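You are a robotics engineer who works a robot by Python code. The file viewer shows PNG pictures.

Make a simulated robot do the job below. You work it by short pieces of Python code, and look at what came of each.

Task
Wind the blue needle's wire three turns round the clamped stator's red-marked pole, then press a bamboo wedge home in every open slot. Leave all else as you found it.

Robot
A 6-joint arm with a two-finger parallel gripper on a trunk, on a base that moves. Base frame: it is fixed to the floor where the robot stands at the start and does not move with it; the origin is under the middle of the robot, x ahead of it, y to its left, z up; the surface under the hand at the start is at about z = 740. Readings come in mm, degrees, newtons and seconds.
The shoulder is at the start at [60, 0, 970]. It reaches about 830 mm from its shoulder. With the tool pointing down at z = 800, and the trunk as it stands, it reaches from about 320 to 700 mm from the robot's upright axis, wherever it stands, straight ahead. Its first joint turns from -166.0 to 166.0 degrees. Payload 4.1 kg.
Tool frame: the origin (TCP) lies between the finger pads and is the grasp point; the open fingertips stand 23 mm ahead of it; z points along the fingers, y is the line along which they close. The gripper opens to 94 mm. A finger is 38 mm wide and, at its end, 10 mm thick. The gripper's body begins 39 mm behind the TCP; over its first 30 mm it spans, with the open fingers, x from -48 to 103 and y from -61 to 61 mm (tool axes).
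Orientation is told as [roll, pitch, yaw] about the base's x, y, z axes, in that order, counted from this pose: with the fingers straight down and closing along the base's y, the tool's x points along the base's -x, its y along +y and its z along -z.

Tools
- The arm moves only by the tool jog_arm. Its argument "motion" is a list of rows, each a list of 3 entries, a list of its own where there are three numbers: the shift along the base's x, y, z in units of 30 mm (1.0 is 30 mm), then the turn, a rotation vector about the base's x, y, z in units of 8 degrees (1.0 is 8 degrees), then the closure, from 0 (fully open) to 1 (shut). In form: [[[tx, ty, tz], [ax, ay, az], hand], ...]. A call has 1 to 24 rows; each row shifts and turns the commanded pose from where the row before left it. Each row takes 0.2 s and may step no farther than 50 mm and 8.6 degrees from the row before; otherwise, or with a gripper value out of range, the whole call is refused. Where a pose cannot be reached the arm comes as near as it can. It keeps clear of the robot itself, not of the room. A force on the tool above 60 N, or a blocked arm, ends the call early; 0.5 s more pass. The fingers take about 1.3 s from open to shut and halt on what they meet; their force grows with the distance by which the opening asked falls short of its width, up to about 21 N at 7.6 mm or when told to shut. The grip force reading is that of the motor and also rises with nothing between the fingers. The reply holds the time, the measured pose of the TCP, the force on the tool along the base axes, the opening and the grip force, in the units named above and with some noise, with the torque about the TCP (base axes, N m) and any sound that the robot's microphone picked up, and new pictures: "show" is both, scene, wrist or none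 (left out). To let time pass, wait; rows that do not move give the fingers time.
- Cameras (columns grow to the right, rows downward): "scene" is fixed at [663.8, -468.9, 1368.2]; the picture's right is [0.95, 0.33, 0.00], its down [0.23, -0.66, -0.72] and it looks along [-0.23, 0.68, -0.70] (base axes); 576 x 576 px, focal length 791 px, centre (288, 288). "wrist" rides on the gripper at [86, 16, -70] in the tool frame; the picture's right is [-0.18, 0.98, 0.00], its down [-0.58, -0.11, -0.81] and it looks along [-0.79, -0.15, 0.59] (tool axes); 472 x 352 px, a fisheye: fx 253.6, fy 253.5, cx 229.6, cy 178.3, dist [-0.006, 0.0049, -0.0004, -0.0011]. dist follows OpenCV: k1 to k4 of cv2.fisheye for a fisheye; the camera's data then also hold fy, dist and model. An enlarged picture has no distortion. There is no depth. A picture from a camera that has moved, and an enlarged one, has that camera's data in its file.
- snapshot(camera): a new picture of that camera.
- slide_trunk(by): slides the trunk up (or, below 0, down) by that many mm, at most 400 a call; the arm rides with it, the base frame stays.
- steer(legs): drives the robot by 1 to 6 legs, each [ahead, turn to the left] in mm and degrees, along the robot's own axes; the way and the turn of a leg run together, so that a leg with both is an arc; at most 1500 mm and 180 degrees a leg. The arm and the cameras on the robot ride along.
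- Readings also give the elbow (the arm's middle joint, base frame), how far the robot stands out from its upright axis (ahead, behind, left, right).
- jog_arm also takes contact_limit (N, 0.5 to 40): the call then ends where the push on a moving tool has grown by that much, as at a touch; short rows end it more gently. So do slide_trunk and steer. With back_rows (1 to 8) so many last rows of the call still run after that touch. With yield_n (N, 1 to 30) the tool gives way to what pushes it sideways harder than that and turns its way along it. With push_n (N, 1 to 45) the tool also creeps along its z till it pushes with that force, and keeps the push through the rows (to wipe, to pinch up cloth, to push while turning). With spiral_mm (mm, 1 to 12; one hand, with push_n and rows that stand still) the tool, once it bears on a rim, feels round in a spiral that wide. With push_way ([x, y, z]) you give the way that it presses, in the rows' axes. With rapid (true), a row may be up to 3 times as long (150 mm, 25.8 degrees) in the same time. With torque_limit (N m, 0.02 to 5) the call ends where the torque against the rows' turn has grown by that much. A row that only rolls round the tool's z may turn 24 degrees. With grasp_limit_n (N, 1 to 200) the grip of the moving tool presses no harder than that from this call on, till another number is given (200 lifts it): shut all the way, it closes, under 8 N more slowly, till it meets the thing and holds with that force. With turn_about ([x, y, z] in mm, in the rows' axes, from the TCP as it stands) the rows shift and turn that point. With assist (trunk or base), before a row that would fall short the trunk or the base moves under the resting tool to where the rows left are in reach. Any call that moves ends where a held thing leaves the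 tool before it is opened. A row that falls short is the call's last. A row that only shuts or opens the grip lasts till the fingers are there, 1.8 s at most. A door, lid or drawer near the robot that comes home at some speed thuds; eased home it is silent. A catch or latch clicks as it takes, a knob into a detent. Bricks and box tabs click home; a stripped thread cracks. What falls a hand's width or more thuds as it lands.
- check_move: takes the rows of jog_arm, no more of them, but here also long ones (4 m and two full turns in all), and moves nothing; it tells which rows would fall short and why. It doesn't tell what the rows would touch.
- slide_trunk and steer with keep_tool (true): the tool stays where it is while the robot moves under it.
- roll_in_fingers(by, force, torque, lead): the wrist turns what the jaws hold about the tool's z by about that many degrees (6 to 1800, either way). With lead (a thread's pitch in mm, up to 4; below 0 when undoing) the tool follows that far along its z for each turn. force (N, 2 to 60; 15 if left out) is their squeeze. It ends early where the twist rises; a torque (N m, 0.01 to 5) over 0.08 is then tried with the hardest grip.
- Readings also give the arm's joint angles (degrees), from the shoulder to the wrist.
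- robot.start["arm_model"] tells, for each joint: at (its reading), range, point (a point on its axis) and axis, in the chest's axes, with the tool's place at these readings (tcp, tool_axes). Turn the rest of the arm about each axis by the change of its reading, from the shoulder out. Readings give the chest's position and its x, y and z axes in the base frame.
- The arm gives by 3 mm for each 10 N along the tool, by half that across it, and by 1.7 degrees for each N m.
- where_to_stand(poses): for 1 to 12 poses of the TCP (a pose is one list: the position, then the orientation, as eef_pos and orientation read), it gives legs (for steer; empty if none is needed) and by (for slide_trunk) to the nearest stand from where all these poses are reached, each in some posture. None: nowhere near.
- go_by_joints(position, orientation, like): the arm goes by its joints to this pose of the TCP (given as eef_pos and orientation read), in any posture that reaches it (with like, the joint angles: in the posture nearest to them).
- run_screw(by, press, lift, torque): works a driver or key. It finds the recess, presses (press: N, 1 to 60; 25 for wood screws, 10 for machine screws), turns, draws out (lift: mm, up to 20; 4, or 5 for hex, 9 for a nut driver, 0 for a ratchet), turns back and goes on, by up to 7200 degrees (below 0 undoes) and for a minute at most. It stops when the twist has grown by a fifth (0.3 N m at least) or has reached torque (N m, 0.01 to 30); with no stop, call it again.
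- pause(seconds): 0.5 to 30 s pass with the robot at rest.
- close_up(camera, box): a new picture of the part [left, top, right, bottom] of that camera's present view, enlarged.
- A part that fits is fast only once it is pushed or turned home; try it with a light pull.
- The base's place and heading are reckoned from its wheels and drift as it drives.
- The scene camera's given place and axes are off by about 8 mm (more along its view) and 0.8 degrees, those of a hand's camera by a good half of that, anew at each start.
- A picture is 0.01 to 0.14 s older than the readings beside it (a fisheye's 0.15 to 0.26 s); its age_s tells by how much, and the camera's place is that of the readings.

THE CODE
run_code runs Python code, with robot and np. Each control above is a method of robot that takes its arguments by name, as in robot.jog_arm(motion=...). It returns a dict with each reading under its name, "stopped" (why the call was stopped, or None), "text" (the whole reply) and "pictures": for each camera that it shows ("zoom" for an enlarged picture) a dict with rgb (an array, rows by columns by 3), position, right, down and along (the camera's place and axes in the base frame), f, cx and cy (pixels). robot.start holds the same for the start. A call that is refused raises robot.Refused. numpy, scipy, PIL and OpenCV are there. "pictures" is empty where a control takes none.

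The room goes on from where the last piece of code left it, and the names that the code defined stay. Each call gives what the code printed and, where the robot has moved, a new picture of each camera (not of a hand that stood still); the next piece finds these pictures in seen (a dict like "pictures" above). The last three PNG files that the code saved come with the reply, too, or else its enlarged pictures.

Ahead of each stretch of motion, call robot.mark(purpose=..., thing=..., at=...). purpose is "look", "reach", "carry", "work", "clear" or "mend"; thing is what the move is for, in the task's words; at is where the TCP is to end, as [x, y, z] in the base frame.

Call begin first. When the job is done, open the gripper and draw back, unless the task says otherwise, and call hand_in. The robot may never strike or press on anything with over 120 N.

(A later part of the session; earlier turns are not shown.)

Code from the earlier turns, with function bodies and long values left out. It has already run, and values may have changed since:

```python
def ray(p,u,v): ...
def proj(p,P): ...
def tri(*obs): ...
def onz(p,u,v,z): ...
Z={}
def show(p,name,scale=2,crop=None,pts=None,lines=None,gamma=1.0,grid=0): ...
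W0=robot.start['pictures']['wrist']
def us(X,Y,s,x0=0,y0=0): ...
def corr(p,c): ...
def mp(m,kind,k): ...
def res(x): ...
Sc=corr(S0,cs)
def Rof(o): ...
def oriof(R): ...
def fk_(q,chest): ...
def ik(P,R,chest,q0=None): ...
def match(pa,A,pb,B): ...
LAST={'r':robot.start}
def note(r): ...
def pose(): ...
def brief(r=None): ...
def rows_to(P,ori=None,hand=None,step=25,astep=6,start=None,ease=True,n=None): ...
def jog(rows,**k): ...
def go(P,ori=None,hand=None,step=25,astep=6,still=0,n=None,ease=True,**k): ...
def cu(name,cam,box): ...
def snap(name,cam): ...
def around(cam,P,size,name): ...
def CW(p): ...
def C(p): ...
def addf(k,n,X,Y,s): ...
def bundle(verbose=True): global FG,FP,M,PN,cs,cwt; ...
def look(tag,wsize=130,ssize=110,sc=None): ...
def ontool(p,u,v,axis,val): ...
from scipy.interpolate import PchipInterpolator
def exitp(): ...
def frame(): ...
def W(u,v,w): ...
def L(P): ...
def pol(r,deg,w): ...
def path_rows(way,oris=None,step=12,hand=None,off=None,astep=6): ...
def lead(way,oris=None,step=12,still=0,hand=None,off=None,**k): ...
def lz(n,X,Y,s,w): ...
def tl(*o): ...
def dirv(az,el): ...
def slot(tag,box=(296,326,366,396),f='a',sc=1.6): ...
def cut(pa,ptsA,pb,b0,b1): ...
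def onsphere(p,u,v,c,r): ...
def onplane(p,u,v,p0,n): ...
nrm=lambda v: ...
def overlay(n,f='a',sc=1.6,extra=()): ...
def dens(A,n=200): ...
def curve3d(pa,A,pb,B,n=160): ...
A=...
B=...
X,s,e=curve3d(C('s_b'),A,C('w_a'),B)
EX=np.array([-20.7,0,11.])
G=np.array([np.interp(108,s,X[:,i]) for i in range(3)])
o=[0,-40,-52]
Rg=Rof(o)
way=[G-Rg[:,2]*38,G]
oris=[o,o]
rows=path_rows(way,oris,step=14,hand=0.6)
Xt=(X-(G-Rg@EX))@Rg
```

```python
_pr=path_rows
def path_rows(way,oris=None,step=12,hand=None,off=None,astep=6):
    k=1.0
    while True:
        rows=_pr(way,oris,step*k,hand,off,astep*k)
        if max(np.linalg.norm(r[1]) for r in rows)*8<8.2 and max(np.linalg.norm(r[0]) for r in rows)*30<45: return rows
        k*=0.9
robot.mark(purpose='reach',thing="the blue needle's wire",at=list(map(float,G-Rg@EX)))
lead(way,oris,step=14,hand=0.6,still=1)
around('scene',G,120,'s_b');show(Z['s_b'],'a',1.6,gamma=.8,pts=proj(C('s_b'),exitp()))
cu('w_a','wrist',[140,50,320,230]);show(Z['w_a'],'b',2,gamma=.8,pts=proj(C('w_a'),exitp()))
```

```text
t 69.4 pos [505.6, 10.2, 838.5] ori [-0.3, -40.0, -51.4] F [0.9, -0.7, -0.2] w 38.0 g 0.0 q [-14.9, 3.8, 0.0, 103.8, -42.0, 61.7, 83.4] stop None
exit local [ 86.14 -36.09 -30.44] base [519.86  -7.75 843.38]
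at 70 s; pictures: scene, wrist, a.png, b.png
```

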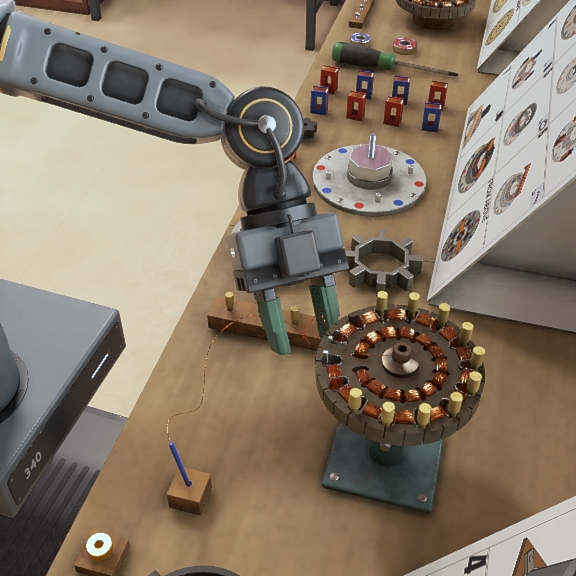

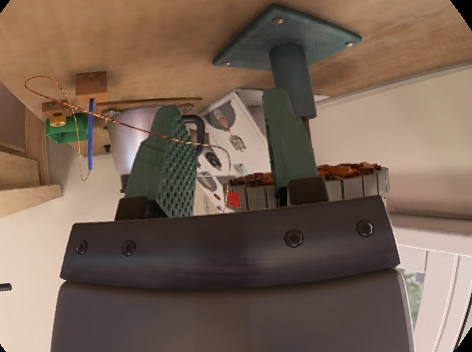

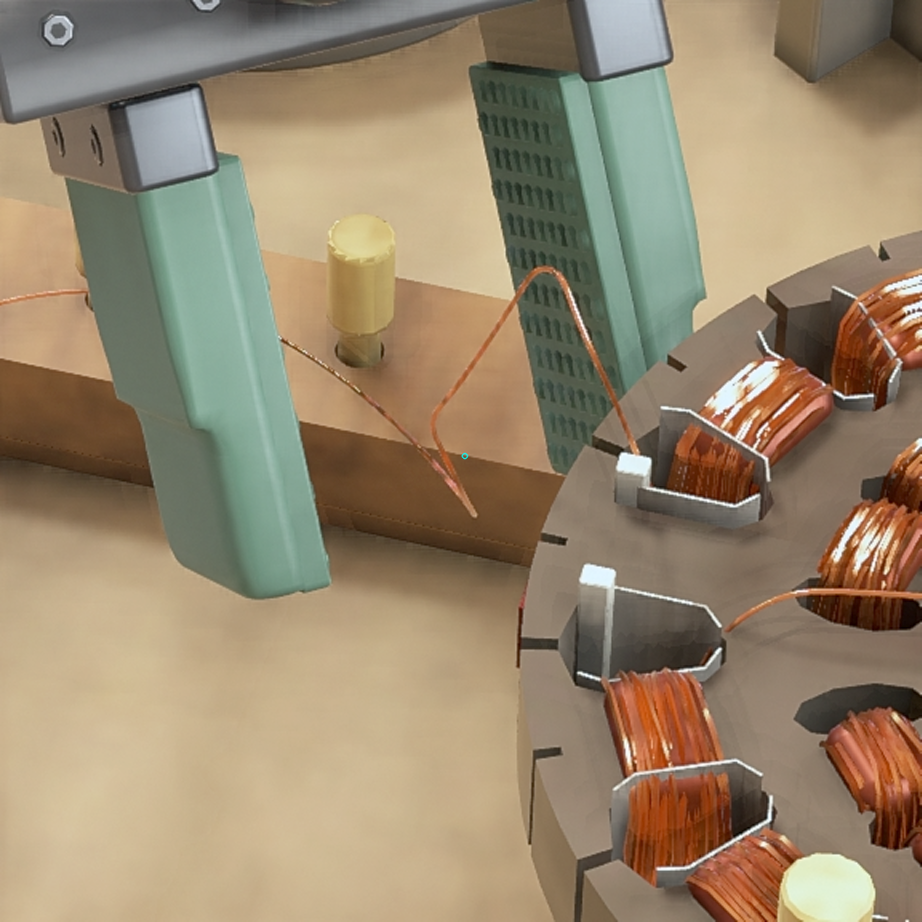

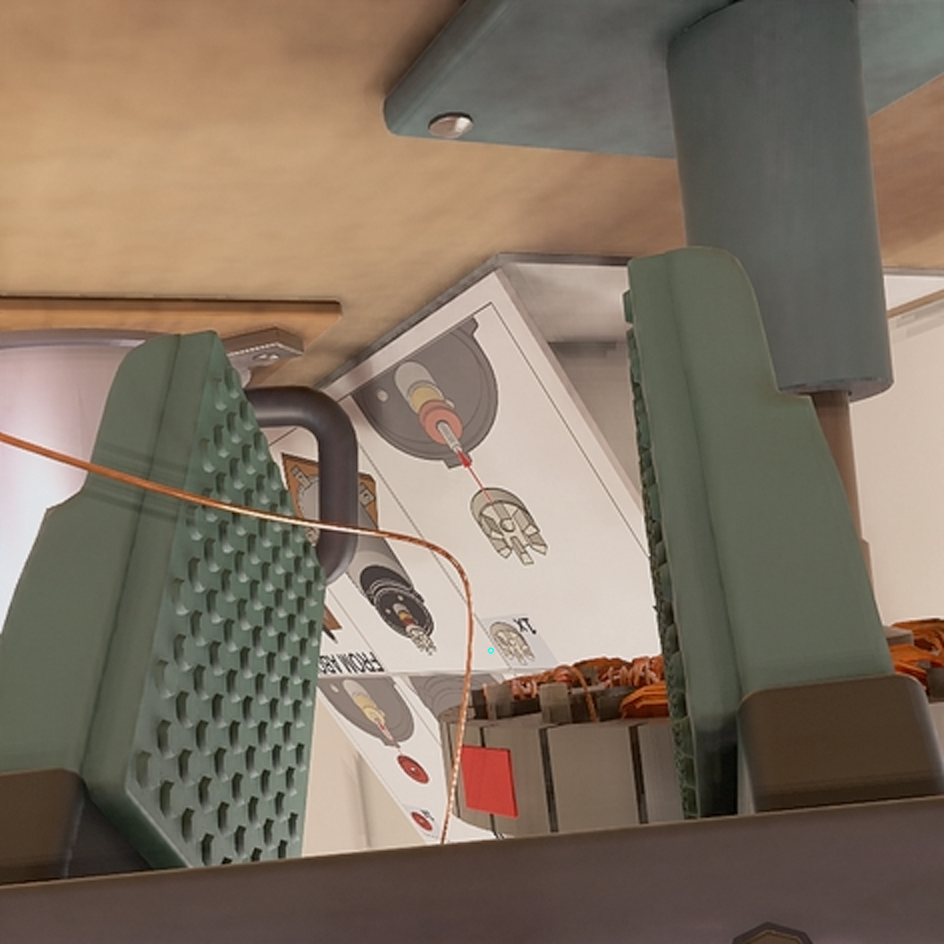

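```python
A=[us(X_,Y_,1.6) for X_,Y_ in[(474,516),(455,485),(420,447),(380,410),(330,372),(282,340)]]
B=[us(X_,Y_,2) for X_,Y_ in[(444,840),(456,770),(466,700),(471,630),(466,580),(450,556),(420,542),(360,532),(280,517),(180,493),(90,467),(0,438)]]
P,R=pose()
res_=match(C('s_b'),A,C('w_a'),B)
for o_ in res_:print([R.T@(x-P) for x in o_])
```

```text
[]
[]
[array([-5.82, -1.21, 11.28])]
[array([ 2.41, -3.03,  7.11])]
[array([ 9.56, -6.36,  2.25])]
[array([16.22, -9.91, -2.  ])]
at 70 s; pictures: none, as the robot has not moved
```

```python
jog([[[0,0,0],[0,0,0],1.0]]);brief()
EX=np.array([-20.7,0,14.])
U=np.array([56,-7.3,.3])
way=[W(100,-35,10),W(92,-18,58),W(70,10,84),W(55,42,80)]
oris=[[0,-40,-45],[0,-35,-28],[0,-30,-10],[0,-28,0]]
print([np.linalg.norm(L(w)-U) for w in way])
robot.mark(purpose='work',thing="the blue needle's wire",at=list(map(float,way[-1]-Rof(oris[-1])@EX)))
lead(way,oris,step=12,still=1)
cu('s_a','scene',[150,230,400,480]);show(Z['s_a'],'a',1.7,gamma=.8)
cu('w_a','wrist',[200,0,360,160]);show(Z['w_a'],'b',2,gamma=.8)
```

```text
t 70.7 pos [505.7, 10.3, 838.4] ori [-0.3, -39.9, -51.9] F [0.8, -0.5, -0.2] w 0.2 g 18.3 q [-14.9, 4.0, 0.0, 103.6, -42.1, 62.1, 83.9] stop None
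[np.float64(52.89026375430546), np.float64(68.84606016323661), np.float64(86.60819822626493), np.float64(93.72075543869671)]
t 74.3 pos [532.0, -82.7, 957.1] ori [0.0, -28.3, 0.0] F [-1.0, 0.2, -1.1] w 0.2 g 17.4 q [12.1, 5.5, 0.0, 78.1, 6.1, 68.7, -13.0] stop None
exit local [54.1  41.11 80.76] base [556.86 -82.7  954.59]
at 74 s; pictures: scene, wrist, a.png, b.png
```

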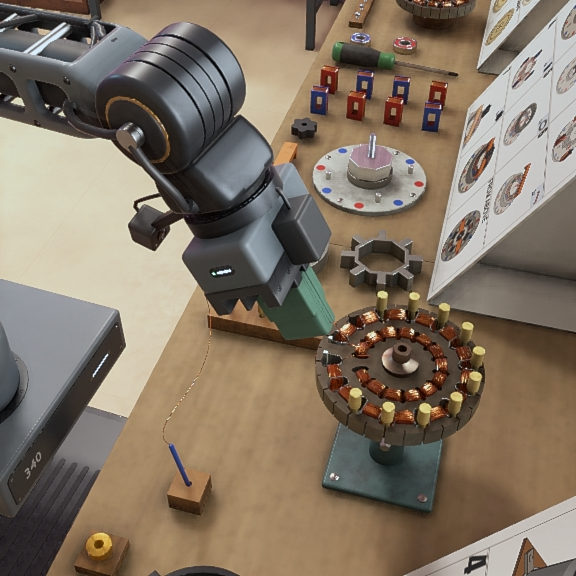

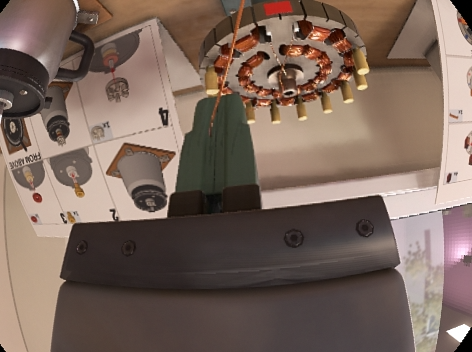

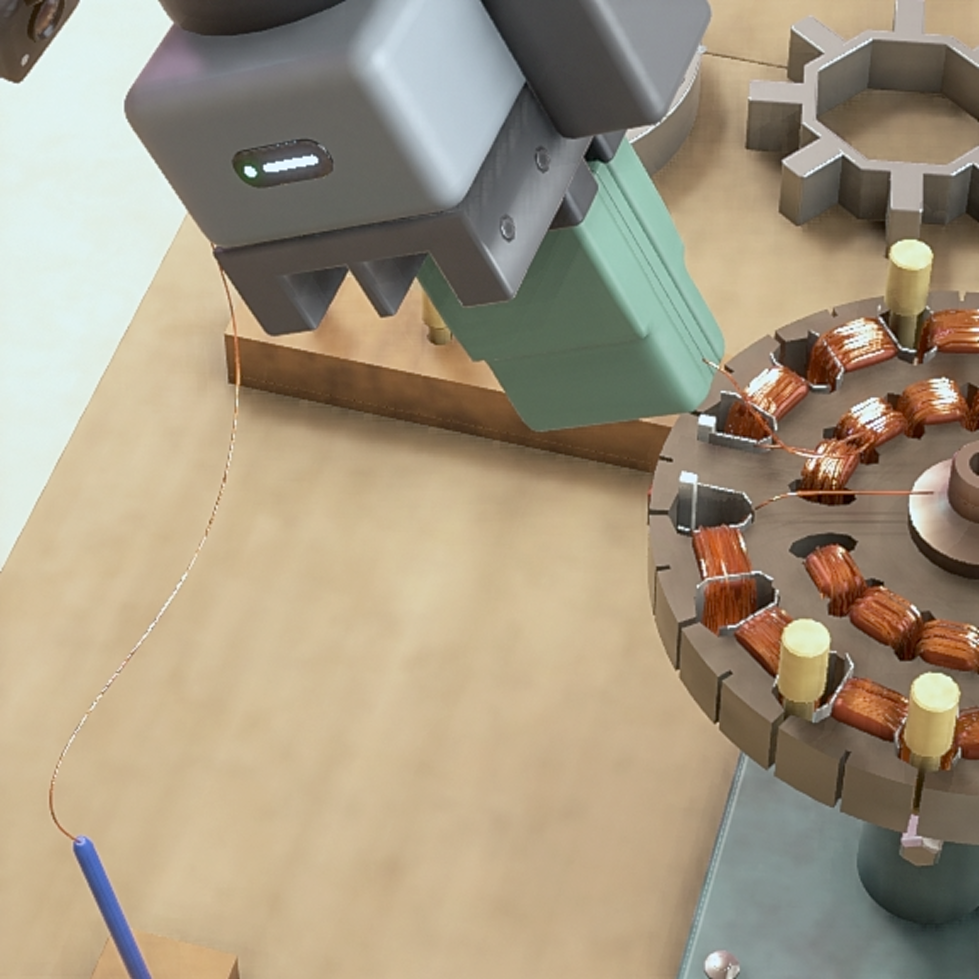

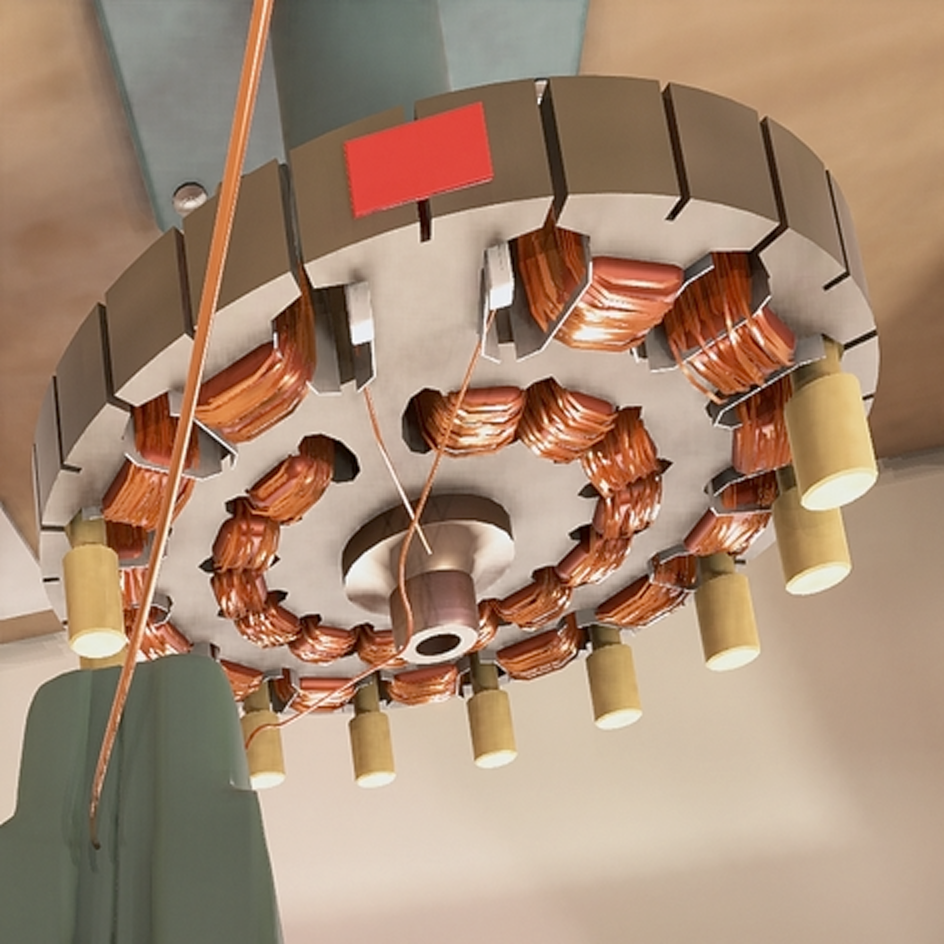

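```python
way=[W(*(U+103*nrm((-2,58,78)))),W(*(U+120*nrm((-2,68,80))))]
robot.mark(purpose='work',thing="the blue needle's wire",at=list(map(float,way[-1]-Rof([0,-28,0])@EX)))
lead(way,oris=[[0,-28,0]]*2,step=2.5,contact_limit=4,still=2)
r=note(robot.pause(seconds=0.5));brief();print(np.linalg.norm(L(exitp())-U))
cu('s_b','scene',[280,300,380,400]);show(Z['s_b'],'a',1.6,gamma=.8,pts=proj(C('s_b'),exitp()))
cu('w_a','wrist',[210,0,370,160]);show(Z['w_a'],'b',2,gamma=.8)
```

```text
t 77.7 pos [534.3, -113.3, 968.2] ori [0.3, -27.7, -0.1] F [0.3, 1.6, -0.6] w 0.2 g 17.6 q [16.3, 8.4, 0.0, 72.6, 8.0, 72.6, -16.8] stop None
exit local [53.83 71.76 91.6 ] base [ 559.14 -113.27  965.43]
t 78.2 pos [534.3, -113.2, 968.2] ori [0.3, -27.7, -0.1] F [0.6, 0.8, -2.2] w 0.2 g 18.0 q [16.2, 8.4, 0.0, 72.6, 8.0, 72.6, -16.8] stop None
120.72929650111902
at 78 s; pictures: scene, wrist, a.png, b.png
```

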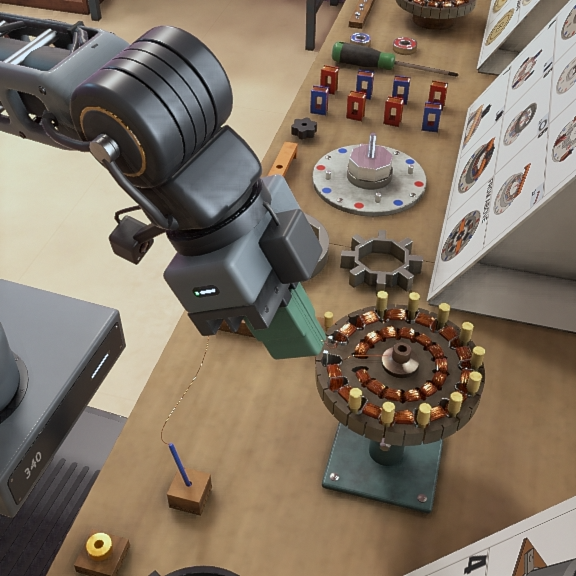

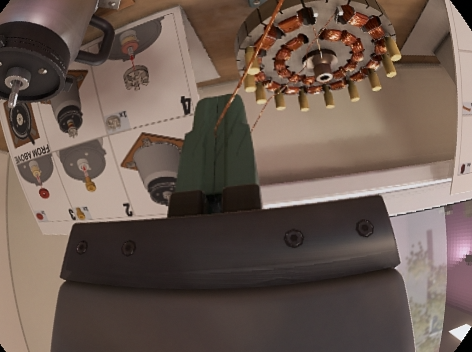

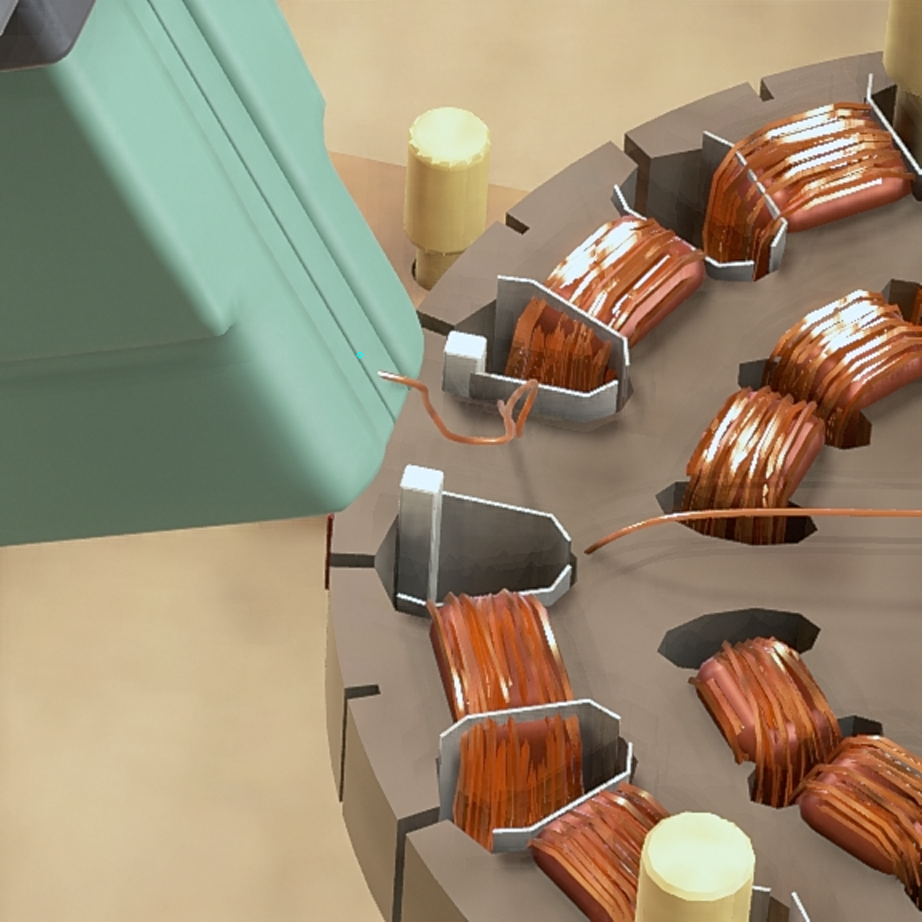

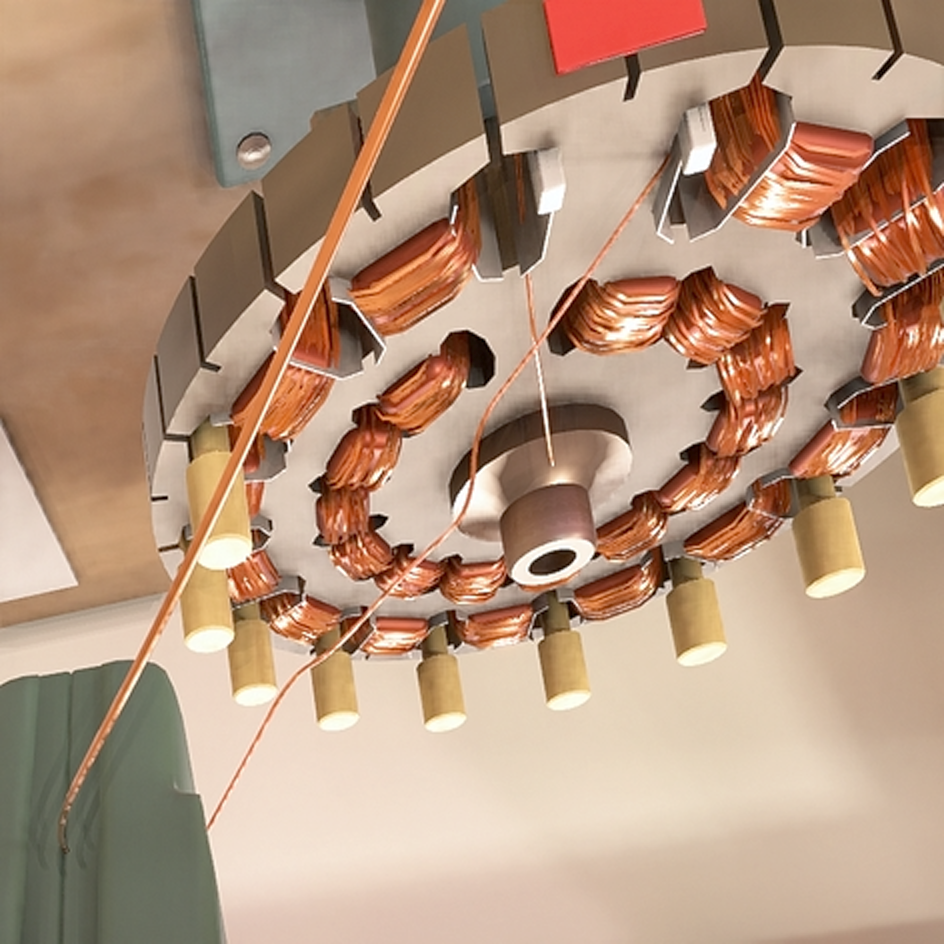

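```python
Z['w0']=dict(W0,eef=np.array(robot.start['eef_pos']),ori=np.array(robot.start['orientation']))
print('jar shaft',tri((C('w0'),43,170),(C('w1'),*us(64,372,2)),(C('w3'),*us(32,350,2.5))))
print('jar handle',tri((C('w1'),*us(178,250,2)),(C('w3'),*us(212,228,2.5))))
print('poster corner',tri((C('w1'),*us(291,171,2)),(C('w3'),*us(362,143,2.5))))
print('poster edge',onz(Sc,400,575,745),onz(Sc,575,498,900))
```

```text
jar shaft (array([ 538.99, -296.43,  871.08]), [3.9, 3.59, 4.11])
jar handle (array([ 602.38, -239.76,  794.72]), [0.45, 0.45])
poster corner (array([ 636.73, -167.36,  743.53]), [1.99, 1.99])
poster edge [ 644.73 -150.14  745.  ] [ 744.58 -136.76  900.  ]
at 78 s; pictures: none, as the robot has not moved
```

```python
EX=np.array([-20.7,0,17.5])
U=np.array([55,-6,.3]);Lf=np.linalg.norm(L(exitp())-U);print(Lf)
way=[W(*(U+(Lf+dl)*dirv(92,e))) for e,dl in[(42,1),(30,1.5),(16,1.5),(4,1.5)]]
oris=[[0,-30,0],[0,-32,0],[0,-35,0],[0,-35,0]]
robot.mark(purpose='work',thing="the blue needle's wire",at=list(map(float,way[-1]-Rof(oris[-1])@EX)))
lead(way,oris,step=6,contact_limit=7,still=3)
cu('s_b','scene',[290,330,400,440]);show(Z['s_b'],'a',1.6,gamma=.8,pts=proj(C('s_b'),exitp()))
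around('wrist',W(55,10,0),110,'w_a');show(Z['w_a'],'b',2,gamma=.8)
```

```text
117.61334827012004
t 82.9 pos [537.1, -153.3, 885.7] ori [0.0, -35.0, 0.4] F [0.5, 1.7, 0.4] w 0.2 g 18.1 q [22.3, 5.7, 0.0, 91.9, 16.7, 50.6, -29.6] stop None
exit local [ 51.48 111.84   9.41] base [ 564.09 -153.11  883.24]
at 83 s; pictures: scene, wrist, a.png, b.png
```

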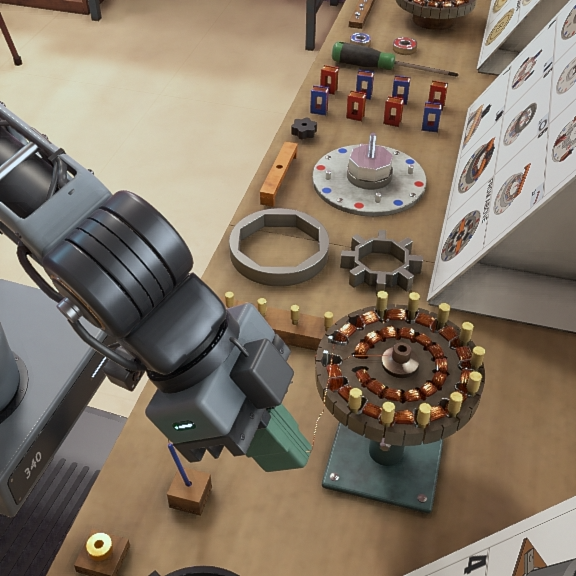

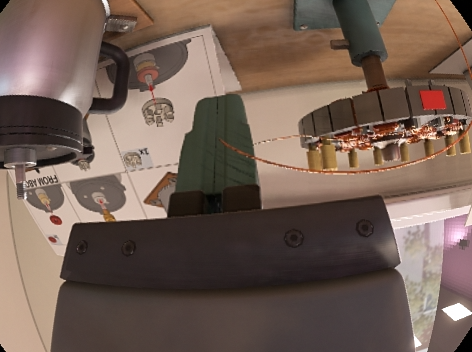

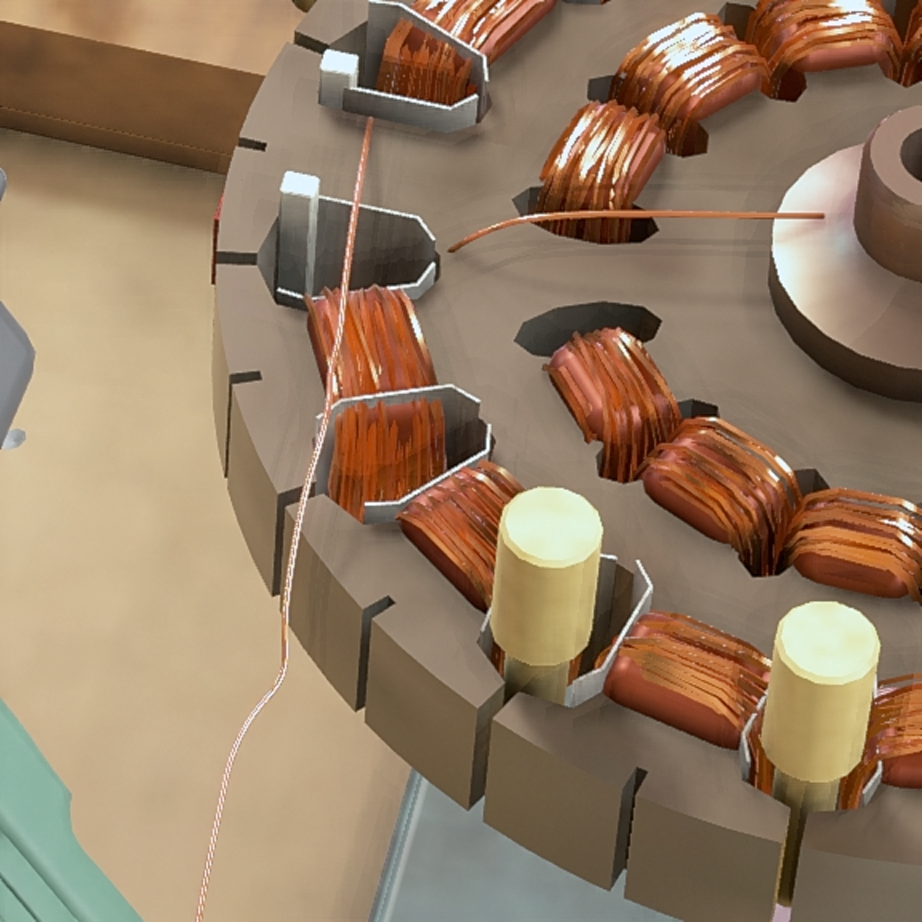

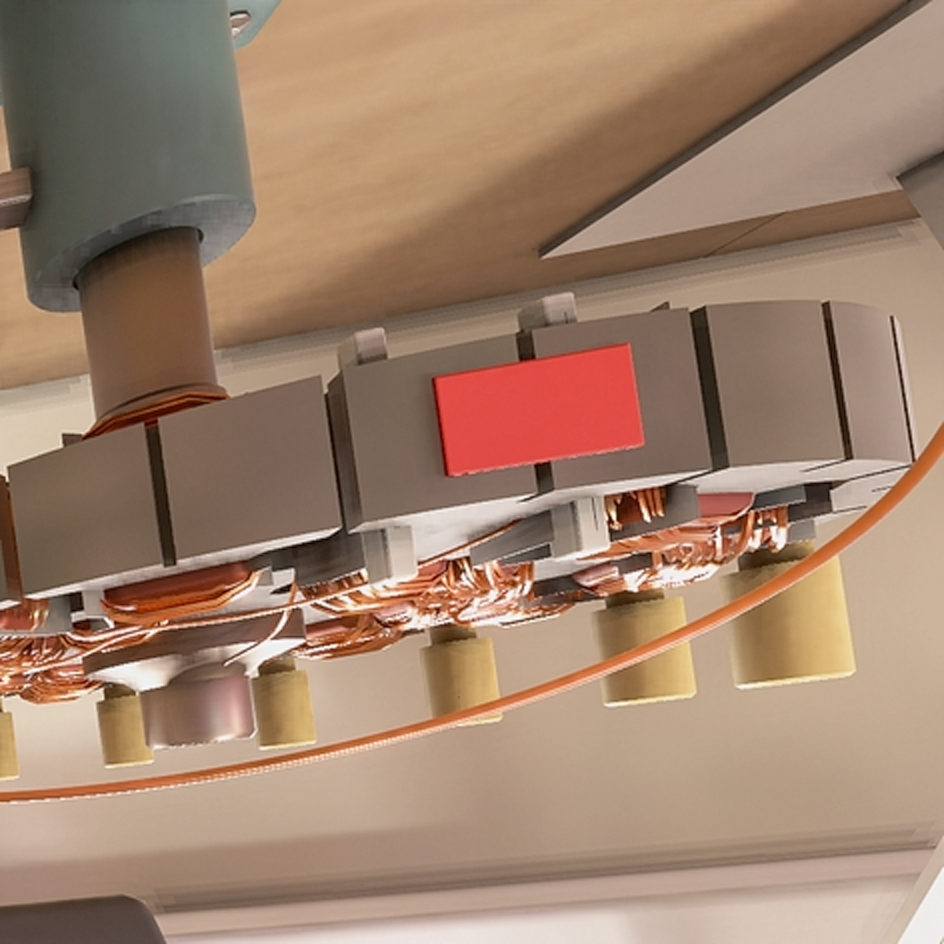

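```python
Lt=np.linalg.norm(L(exitp())-U)+.7;UA=np.array([58.8,9.9,1.]);Lf=Lt-np.linalg.norm(UA-U);RA=np.array([67.2,15.6,.3]);L2=Lf-np.linalg.norm(RA-UA);print(Lt,Lf,L2)
way=[W(*(U+Lt*dirv(80,1.5))),W(*(UA+Lf*dirv(66,0))),W(*(UA+Lf*dirv(52,-1))),W(*(UA+Lf*dirv(42,-5))),W(*(RA+L2*dirv(32,-14))),W(*(RA+L2*dirv(21,-22))),W(*(RA+(L2+.5)*dirv(13,-30)))]
robot.mark(purpose='work',thing="the blue needle's wire",at=list(map(float,way[-1]-Rof([0,-35,0])@EX)))
lead(way,[[0,-35,0]]*7,step=7,contact_limit=6,still=3)
slot('d5');cu('s_a','scene',[170,300,370,500]);show(Z['s_a'],'b',1.6,gamma=.8)
around('wrist',W(62,12,-10),80,'w_a');show(Z['w_a'],'c',2,gamma=.8)
```

```text
118.94385426305368 102.58109166011893 92.40563098258693
t 90.5 pos [437.8, -81.9, 830.0] ori [0.1, -35.1, -0.2] F [1.2, 0.9, 0.5] w 0.2 g 17.8 q [16.6, -14.5, 0.0, 122.3, 15.0, 39.2, -25.3] stop None
exit local [145.92  34.37 -46.24] base [464.8  -81.96 827.59]
at 91 s; pictures: scene, wrist, a.png, b.png, c.png
```

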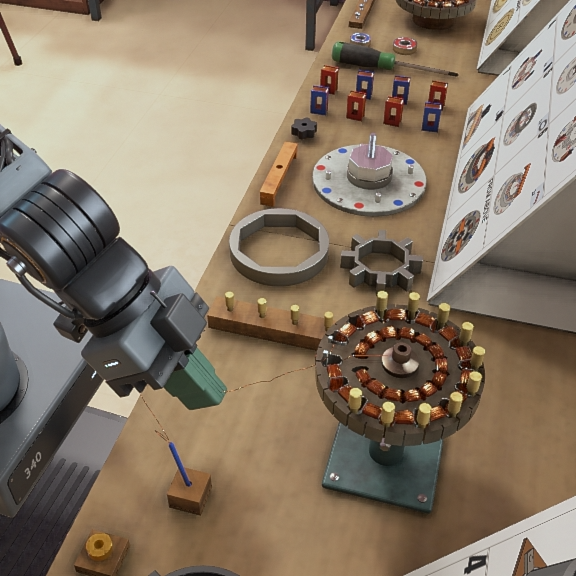

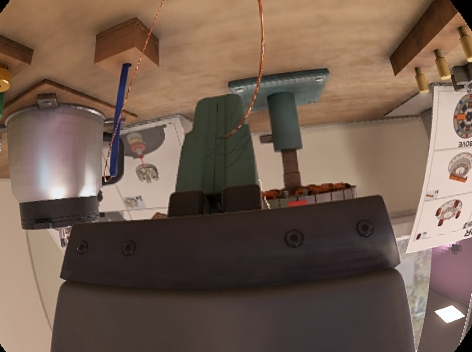

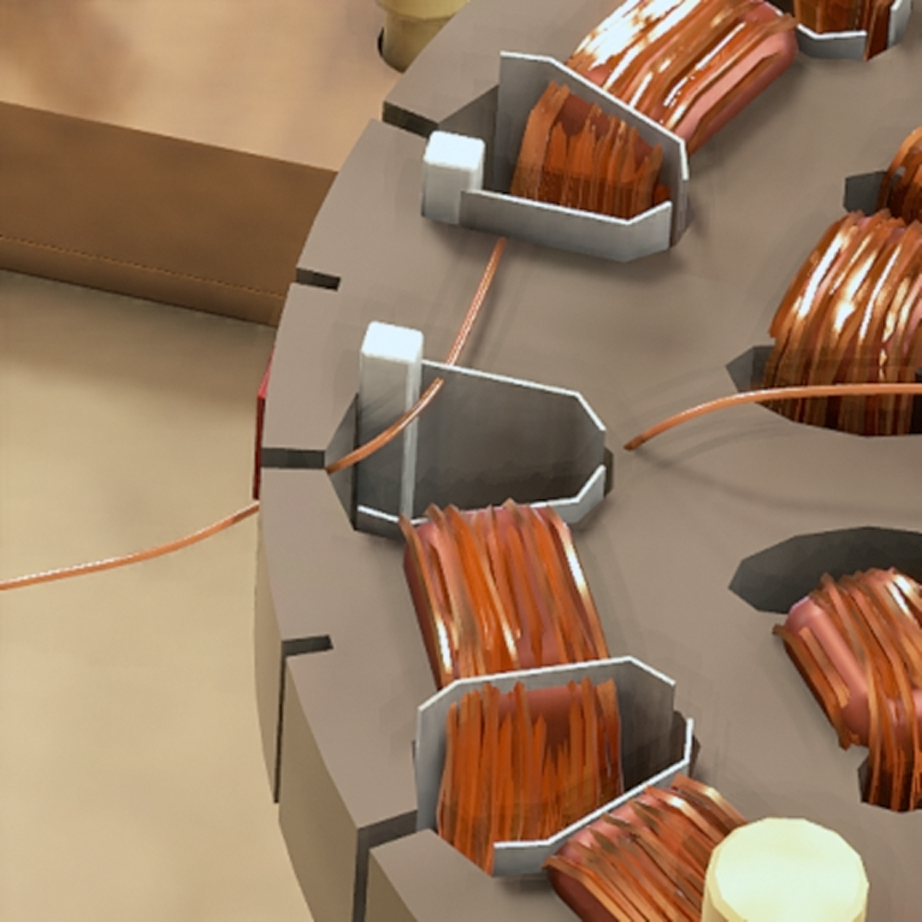

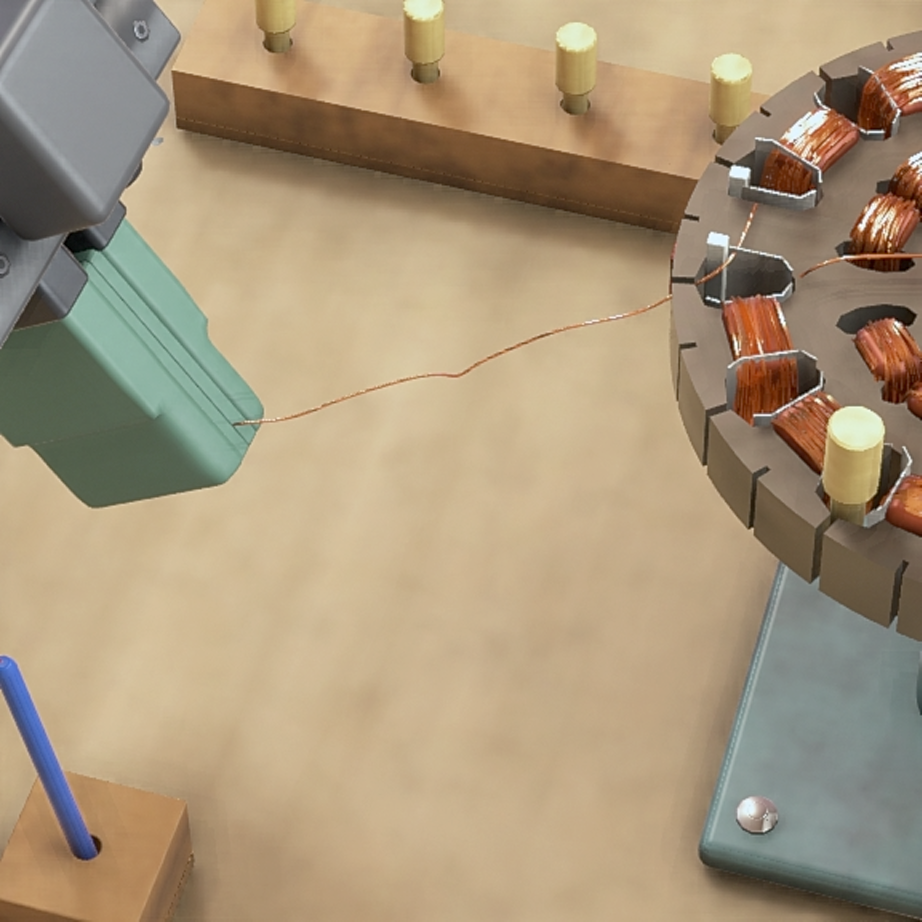

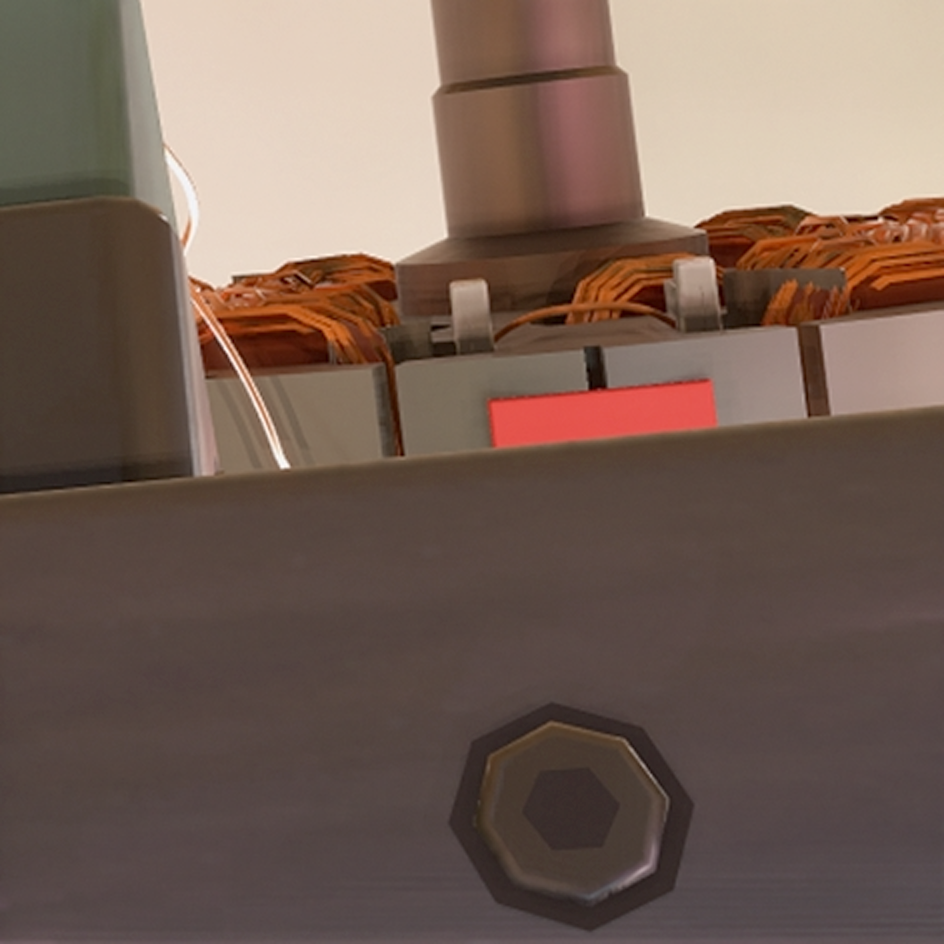

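```python
PA=np.array([58.3,9,.3]);Lf=np.linalg.norm(L(exitp())-np.array([66,15.3,-3]))+np.linalg.norm(np.array([66,15.3,-3])-PA);print(Lf)
way=[W(*(PA+(Lf+dl)*dirv(a,e))) for a,e,dl in[(16,-40,.2),(17,-52,.2),(20,-62,.2),(30,-70,.3)]]
print([L(w) for w in way])
robot.mark(purpose='work',thing="the blue needle's wire",at=list(map(float,way[-1]-Rof([0,-36,0])@EX)))
lead(way,[[0,-36,0]]*4,step=6,contact_limit=6,still=3)
slot('d6');cu('s_a','scene',[240,325,370,455]);show(Z['s_a'],'b',1.6,gamma=.8,lines=[proj(C('s_a'),np.array([exitp(),W(*PA)]))])
```

```text
103.32944224055512
[array([134.54,  30.86, -66.25]), array([119.25,  27.64, -81.28]), array([103.97,  25.62, -91.11]), array([ 88.99,  26.72, -97.08])]
t 94.7 pos [494.3, -71.5, 778.1] ori [-0.1, -36.2, 0.0] F [0.3, 0.4, 0.7] w 0.2 g 17.7 q [12.0, -2.6, 0.0, 120.2, 15.1, 27.5, -23.2] stop None
exit local [ 88.82  27.64 -97.62] base [521.34 -71.53 776.2 ]
at 95 s; pictures: scene, wrist, a.png, b.png
```

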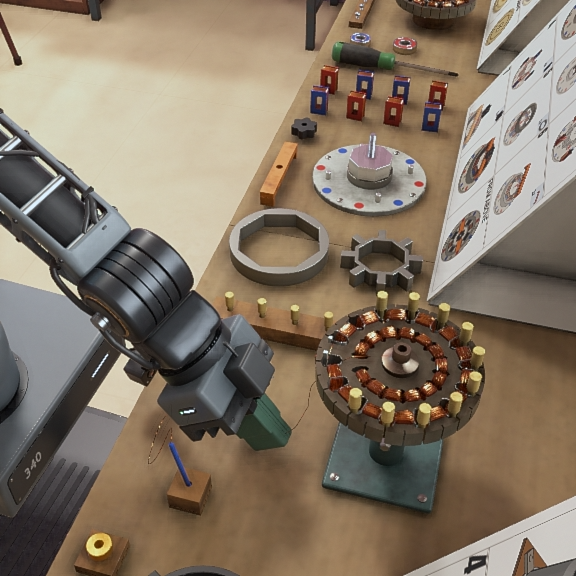

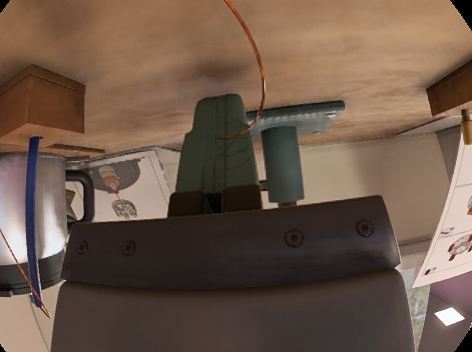

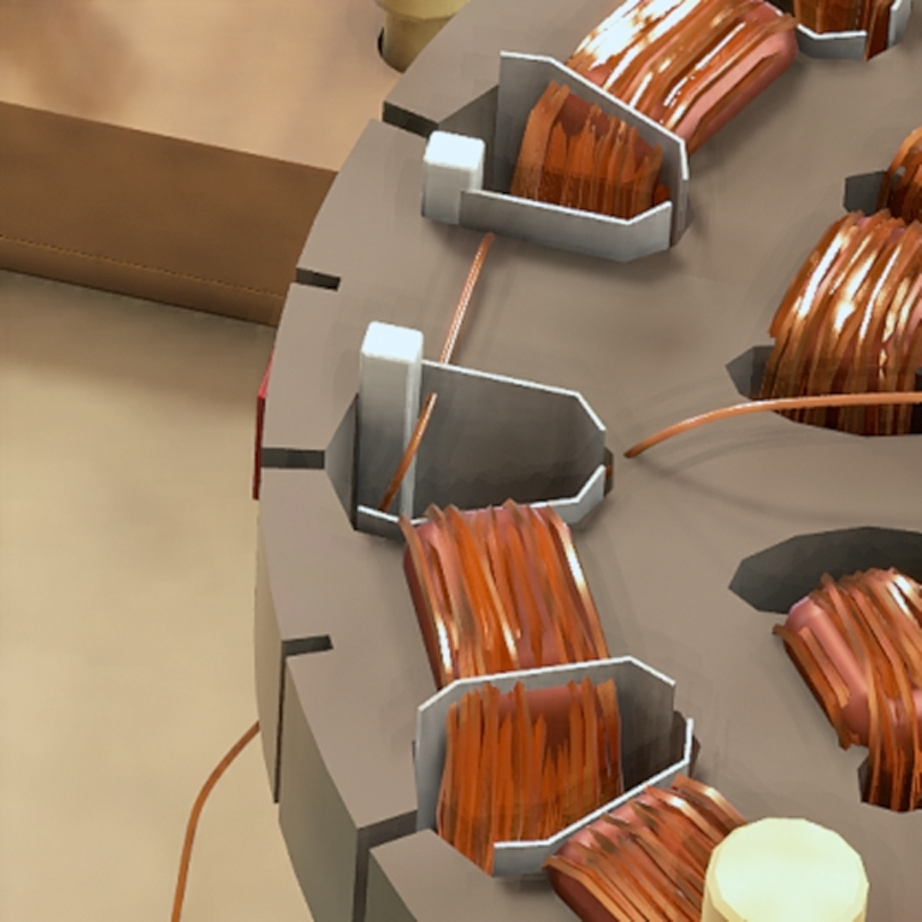

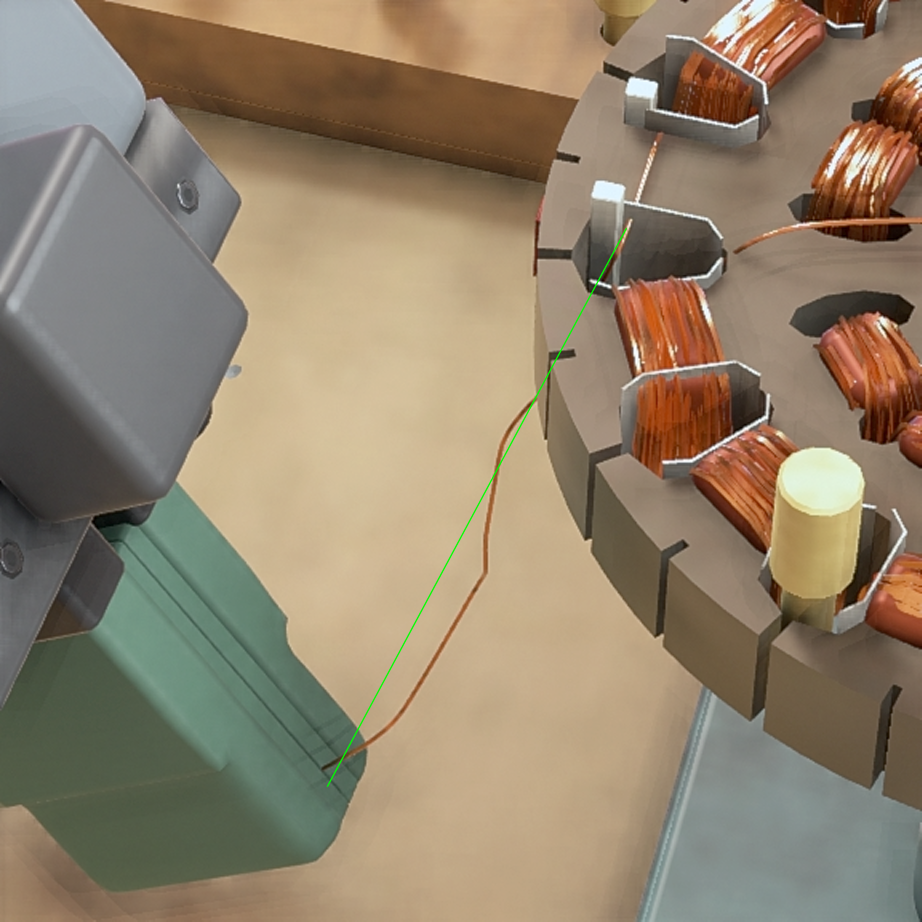

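```python
Q1=np.array([56,7.3,-16.3]);Lf=90.3
way=[W(70,40,-100),W(50,41,-100),W(47,24,-101.5),W(47,5,-102),W(47,-14,-101.5)]+[W(*(Q1+Lf*nrm(d))) for d in[(-8,-42,-80),(-7,-62,-65),(-6,-78,-44),(-6,-87,-22),(-6,-89,-9)]]
oris=[[0,-36,0]]*4+[[0,-37,0],[0,-41,0]]+[[0,-45,0]]*4
robot.mark(purpose='work',thing="the blue needle's wire",at=list(map(float,way[-1]-Rof(oris[-1])@EX)))
lead(way,oris,step=7,contact_limit=6,still=3)
cu('s_b','scene',[255,270,405,420]);show(Z['s_b'],'a',1.6,gamma=.8,pts=proj(C('s_b'),exitp()))
around('wrist',W(58,-5,-18),100,'w_a');show(Z['w_a'],'b',2,gamma=.7)
```

```text
t 104.5 pos [525.4, 41.3, 846.3] ori [0.1, -44.7, -0.2] F [-0.1, -1.3, -0.5] w 0.2 g 18.2 q [-6.8, -4.2, 0.0, 113.0, -10.5, 27.0, 14.3] stop None
exit local [ 50.45 -82.86 -25.4 ] base [552.42  41.24 848.42]
at 107 s; pictures: scene, wrist, a.png, b.png
```

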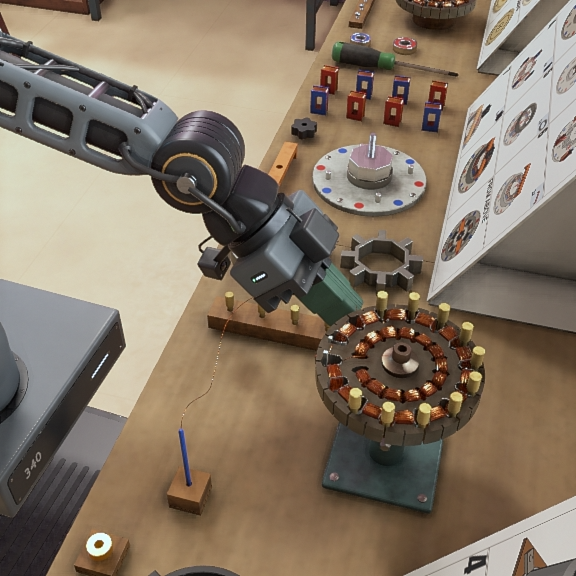

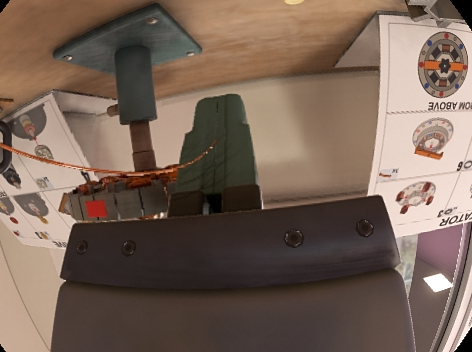

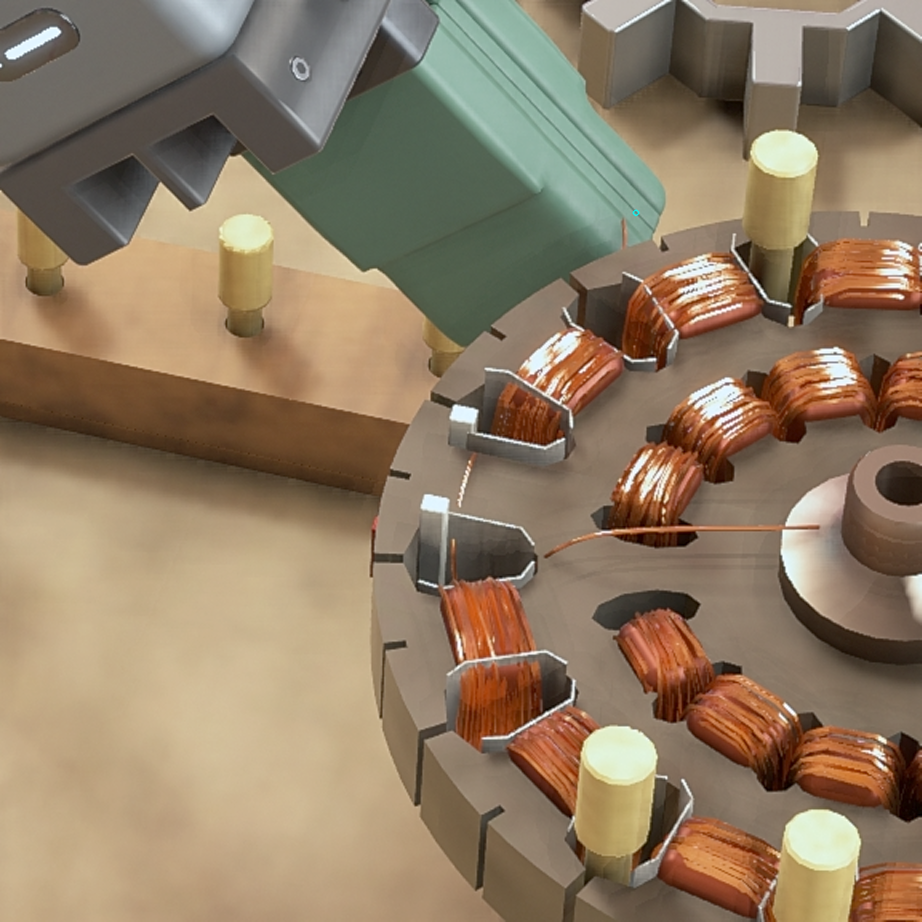

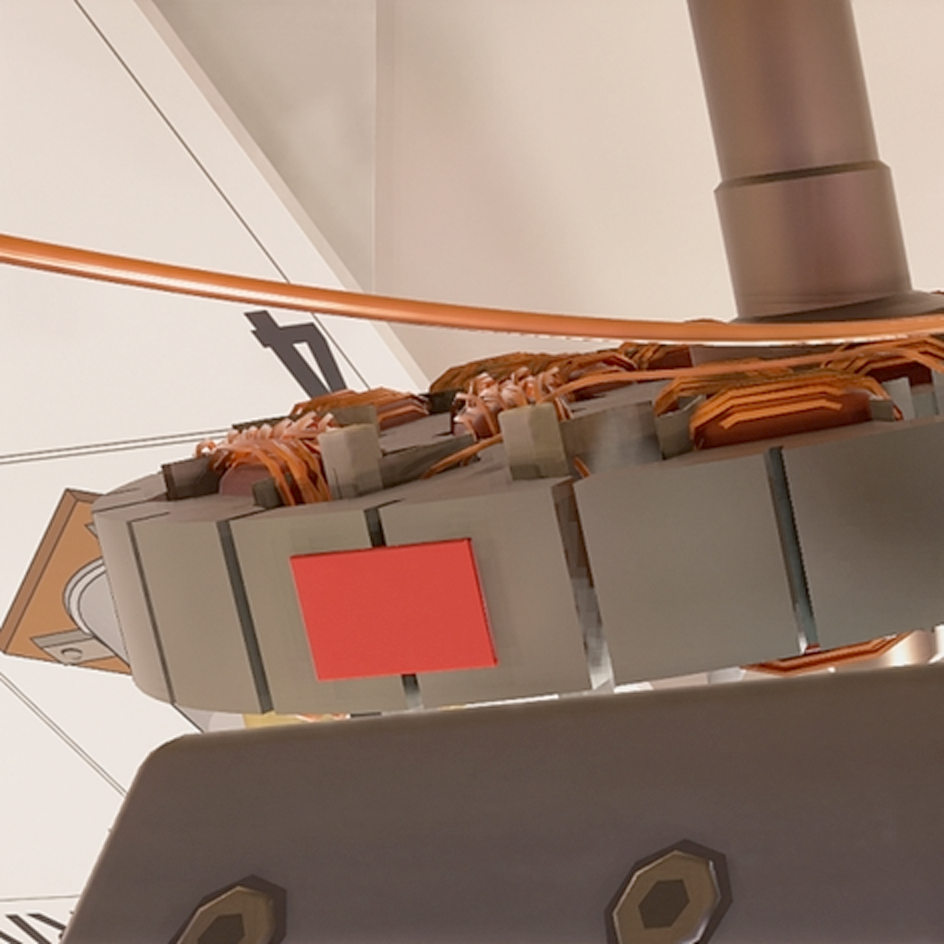

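```python
Lt=np.linalg.norm(L(exitp())-Q1)+1.2;Q2=np.array([58.8,-9.9,-17.]);Lf=Lt-np.linalg.norm(Q2-Q1);print(Lt,Lf)
way=[W(*(Q1+Lt*dirv(-90,-1.5))),W(*(Q1+Lt*dirv(-84,0))),W(*(Q2+Lf*dirv(-72,0))),W(*(Q2+Lf*dirv(-58,0))),W(*(Q2+Lf*dirv(-46,0)))]
robot.mark(purpose='work',thing="the blue needle's wire",at=list(map(float,way[-1]-Rof([0,-45,0])@EX)))
lead(way,oris=[[0,-45,0]]*5,step=6,contact_limit=6,still=3)
cu('s_b','scene',[255,280,385,410]);overlay('s_b',extra=[[exitp(),W(*Q2)]])
around('wrist',W(60,-5,-16),90,'w_a');show(Z['w_a'],'b',2,gamma=.7)
```

```text
91.98393586706227 74.54346568991394
t 111.7 pos [468.0, 18.2, 855.0] ori [-0.6, -45.0, 0.4] F [1.8, -0.6, -0.1] w 0.2 g 18.2 q [-3.8, -15.8, 0.0, 122.5, -6.2, 28.5, 7.9] stop None
exit local [109.24 -63.62 -16.56] base [495.01  18.21 857.26]
at 112 s; pictures: scene, wrist, a.png, b.png
```

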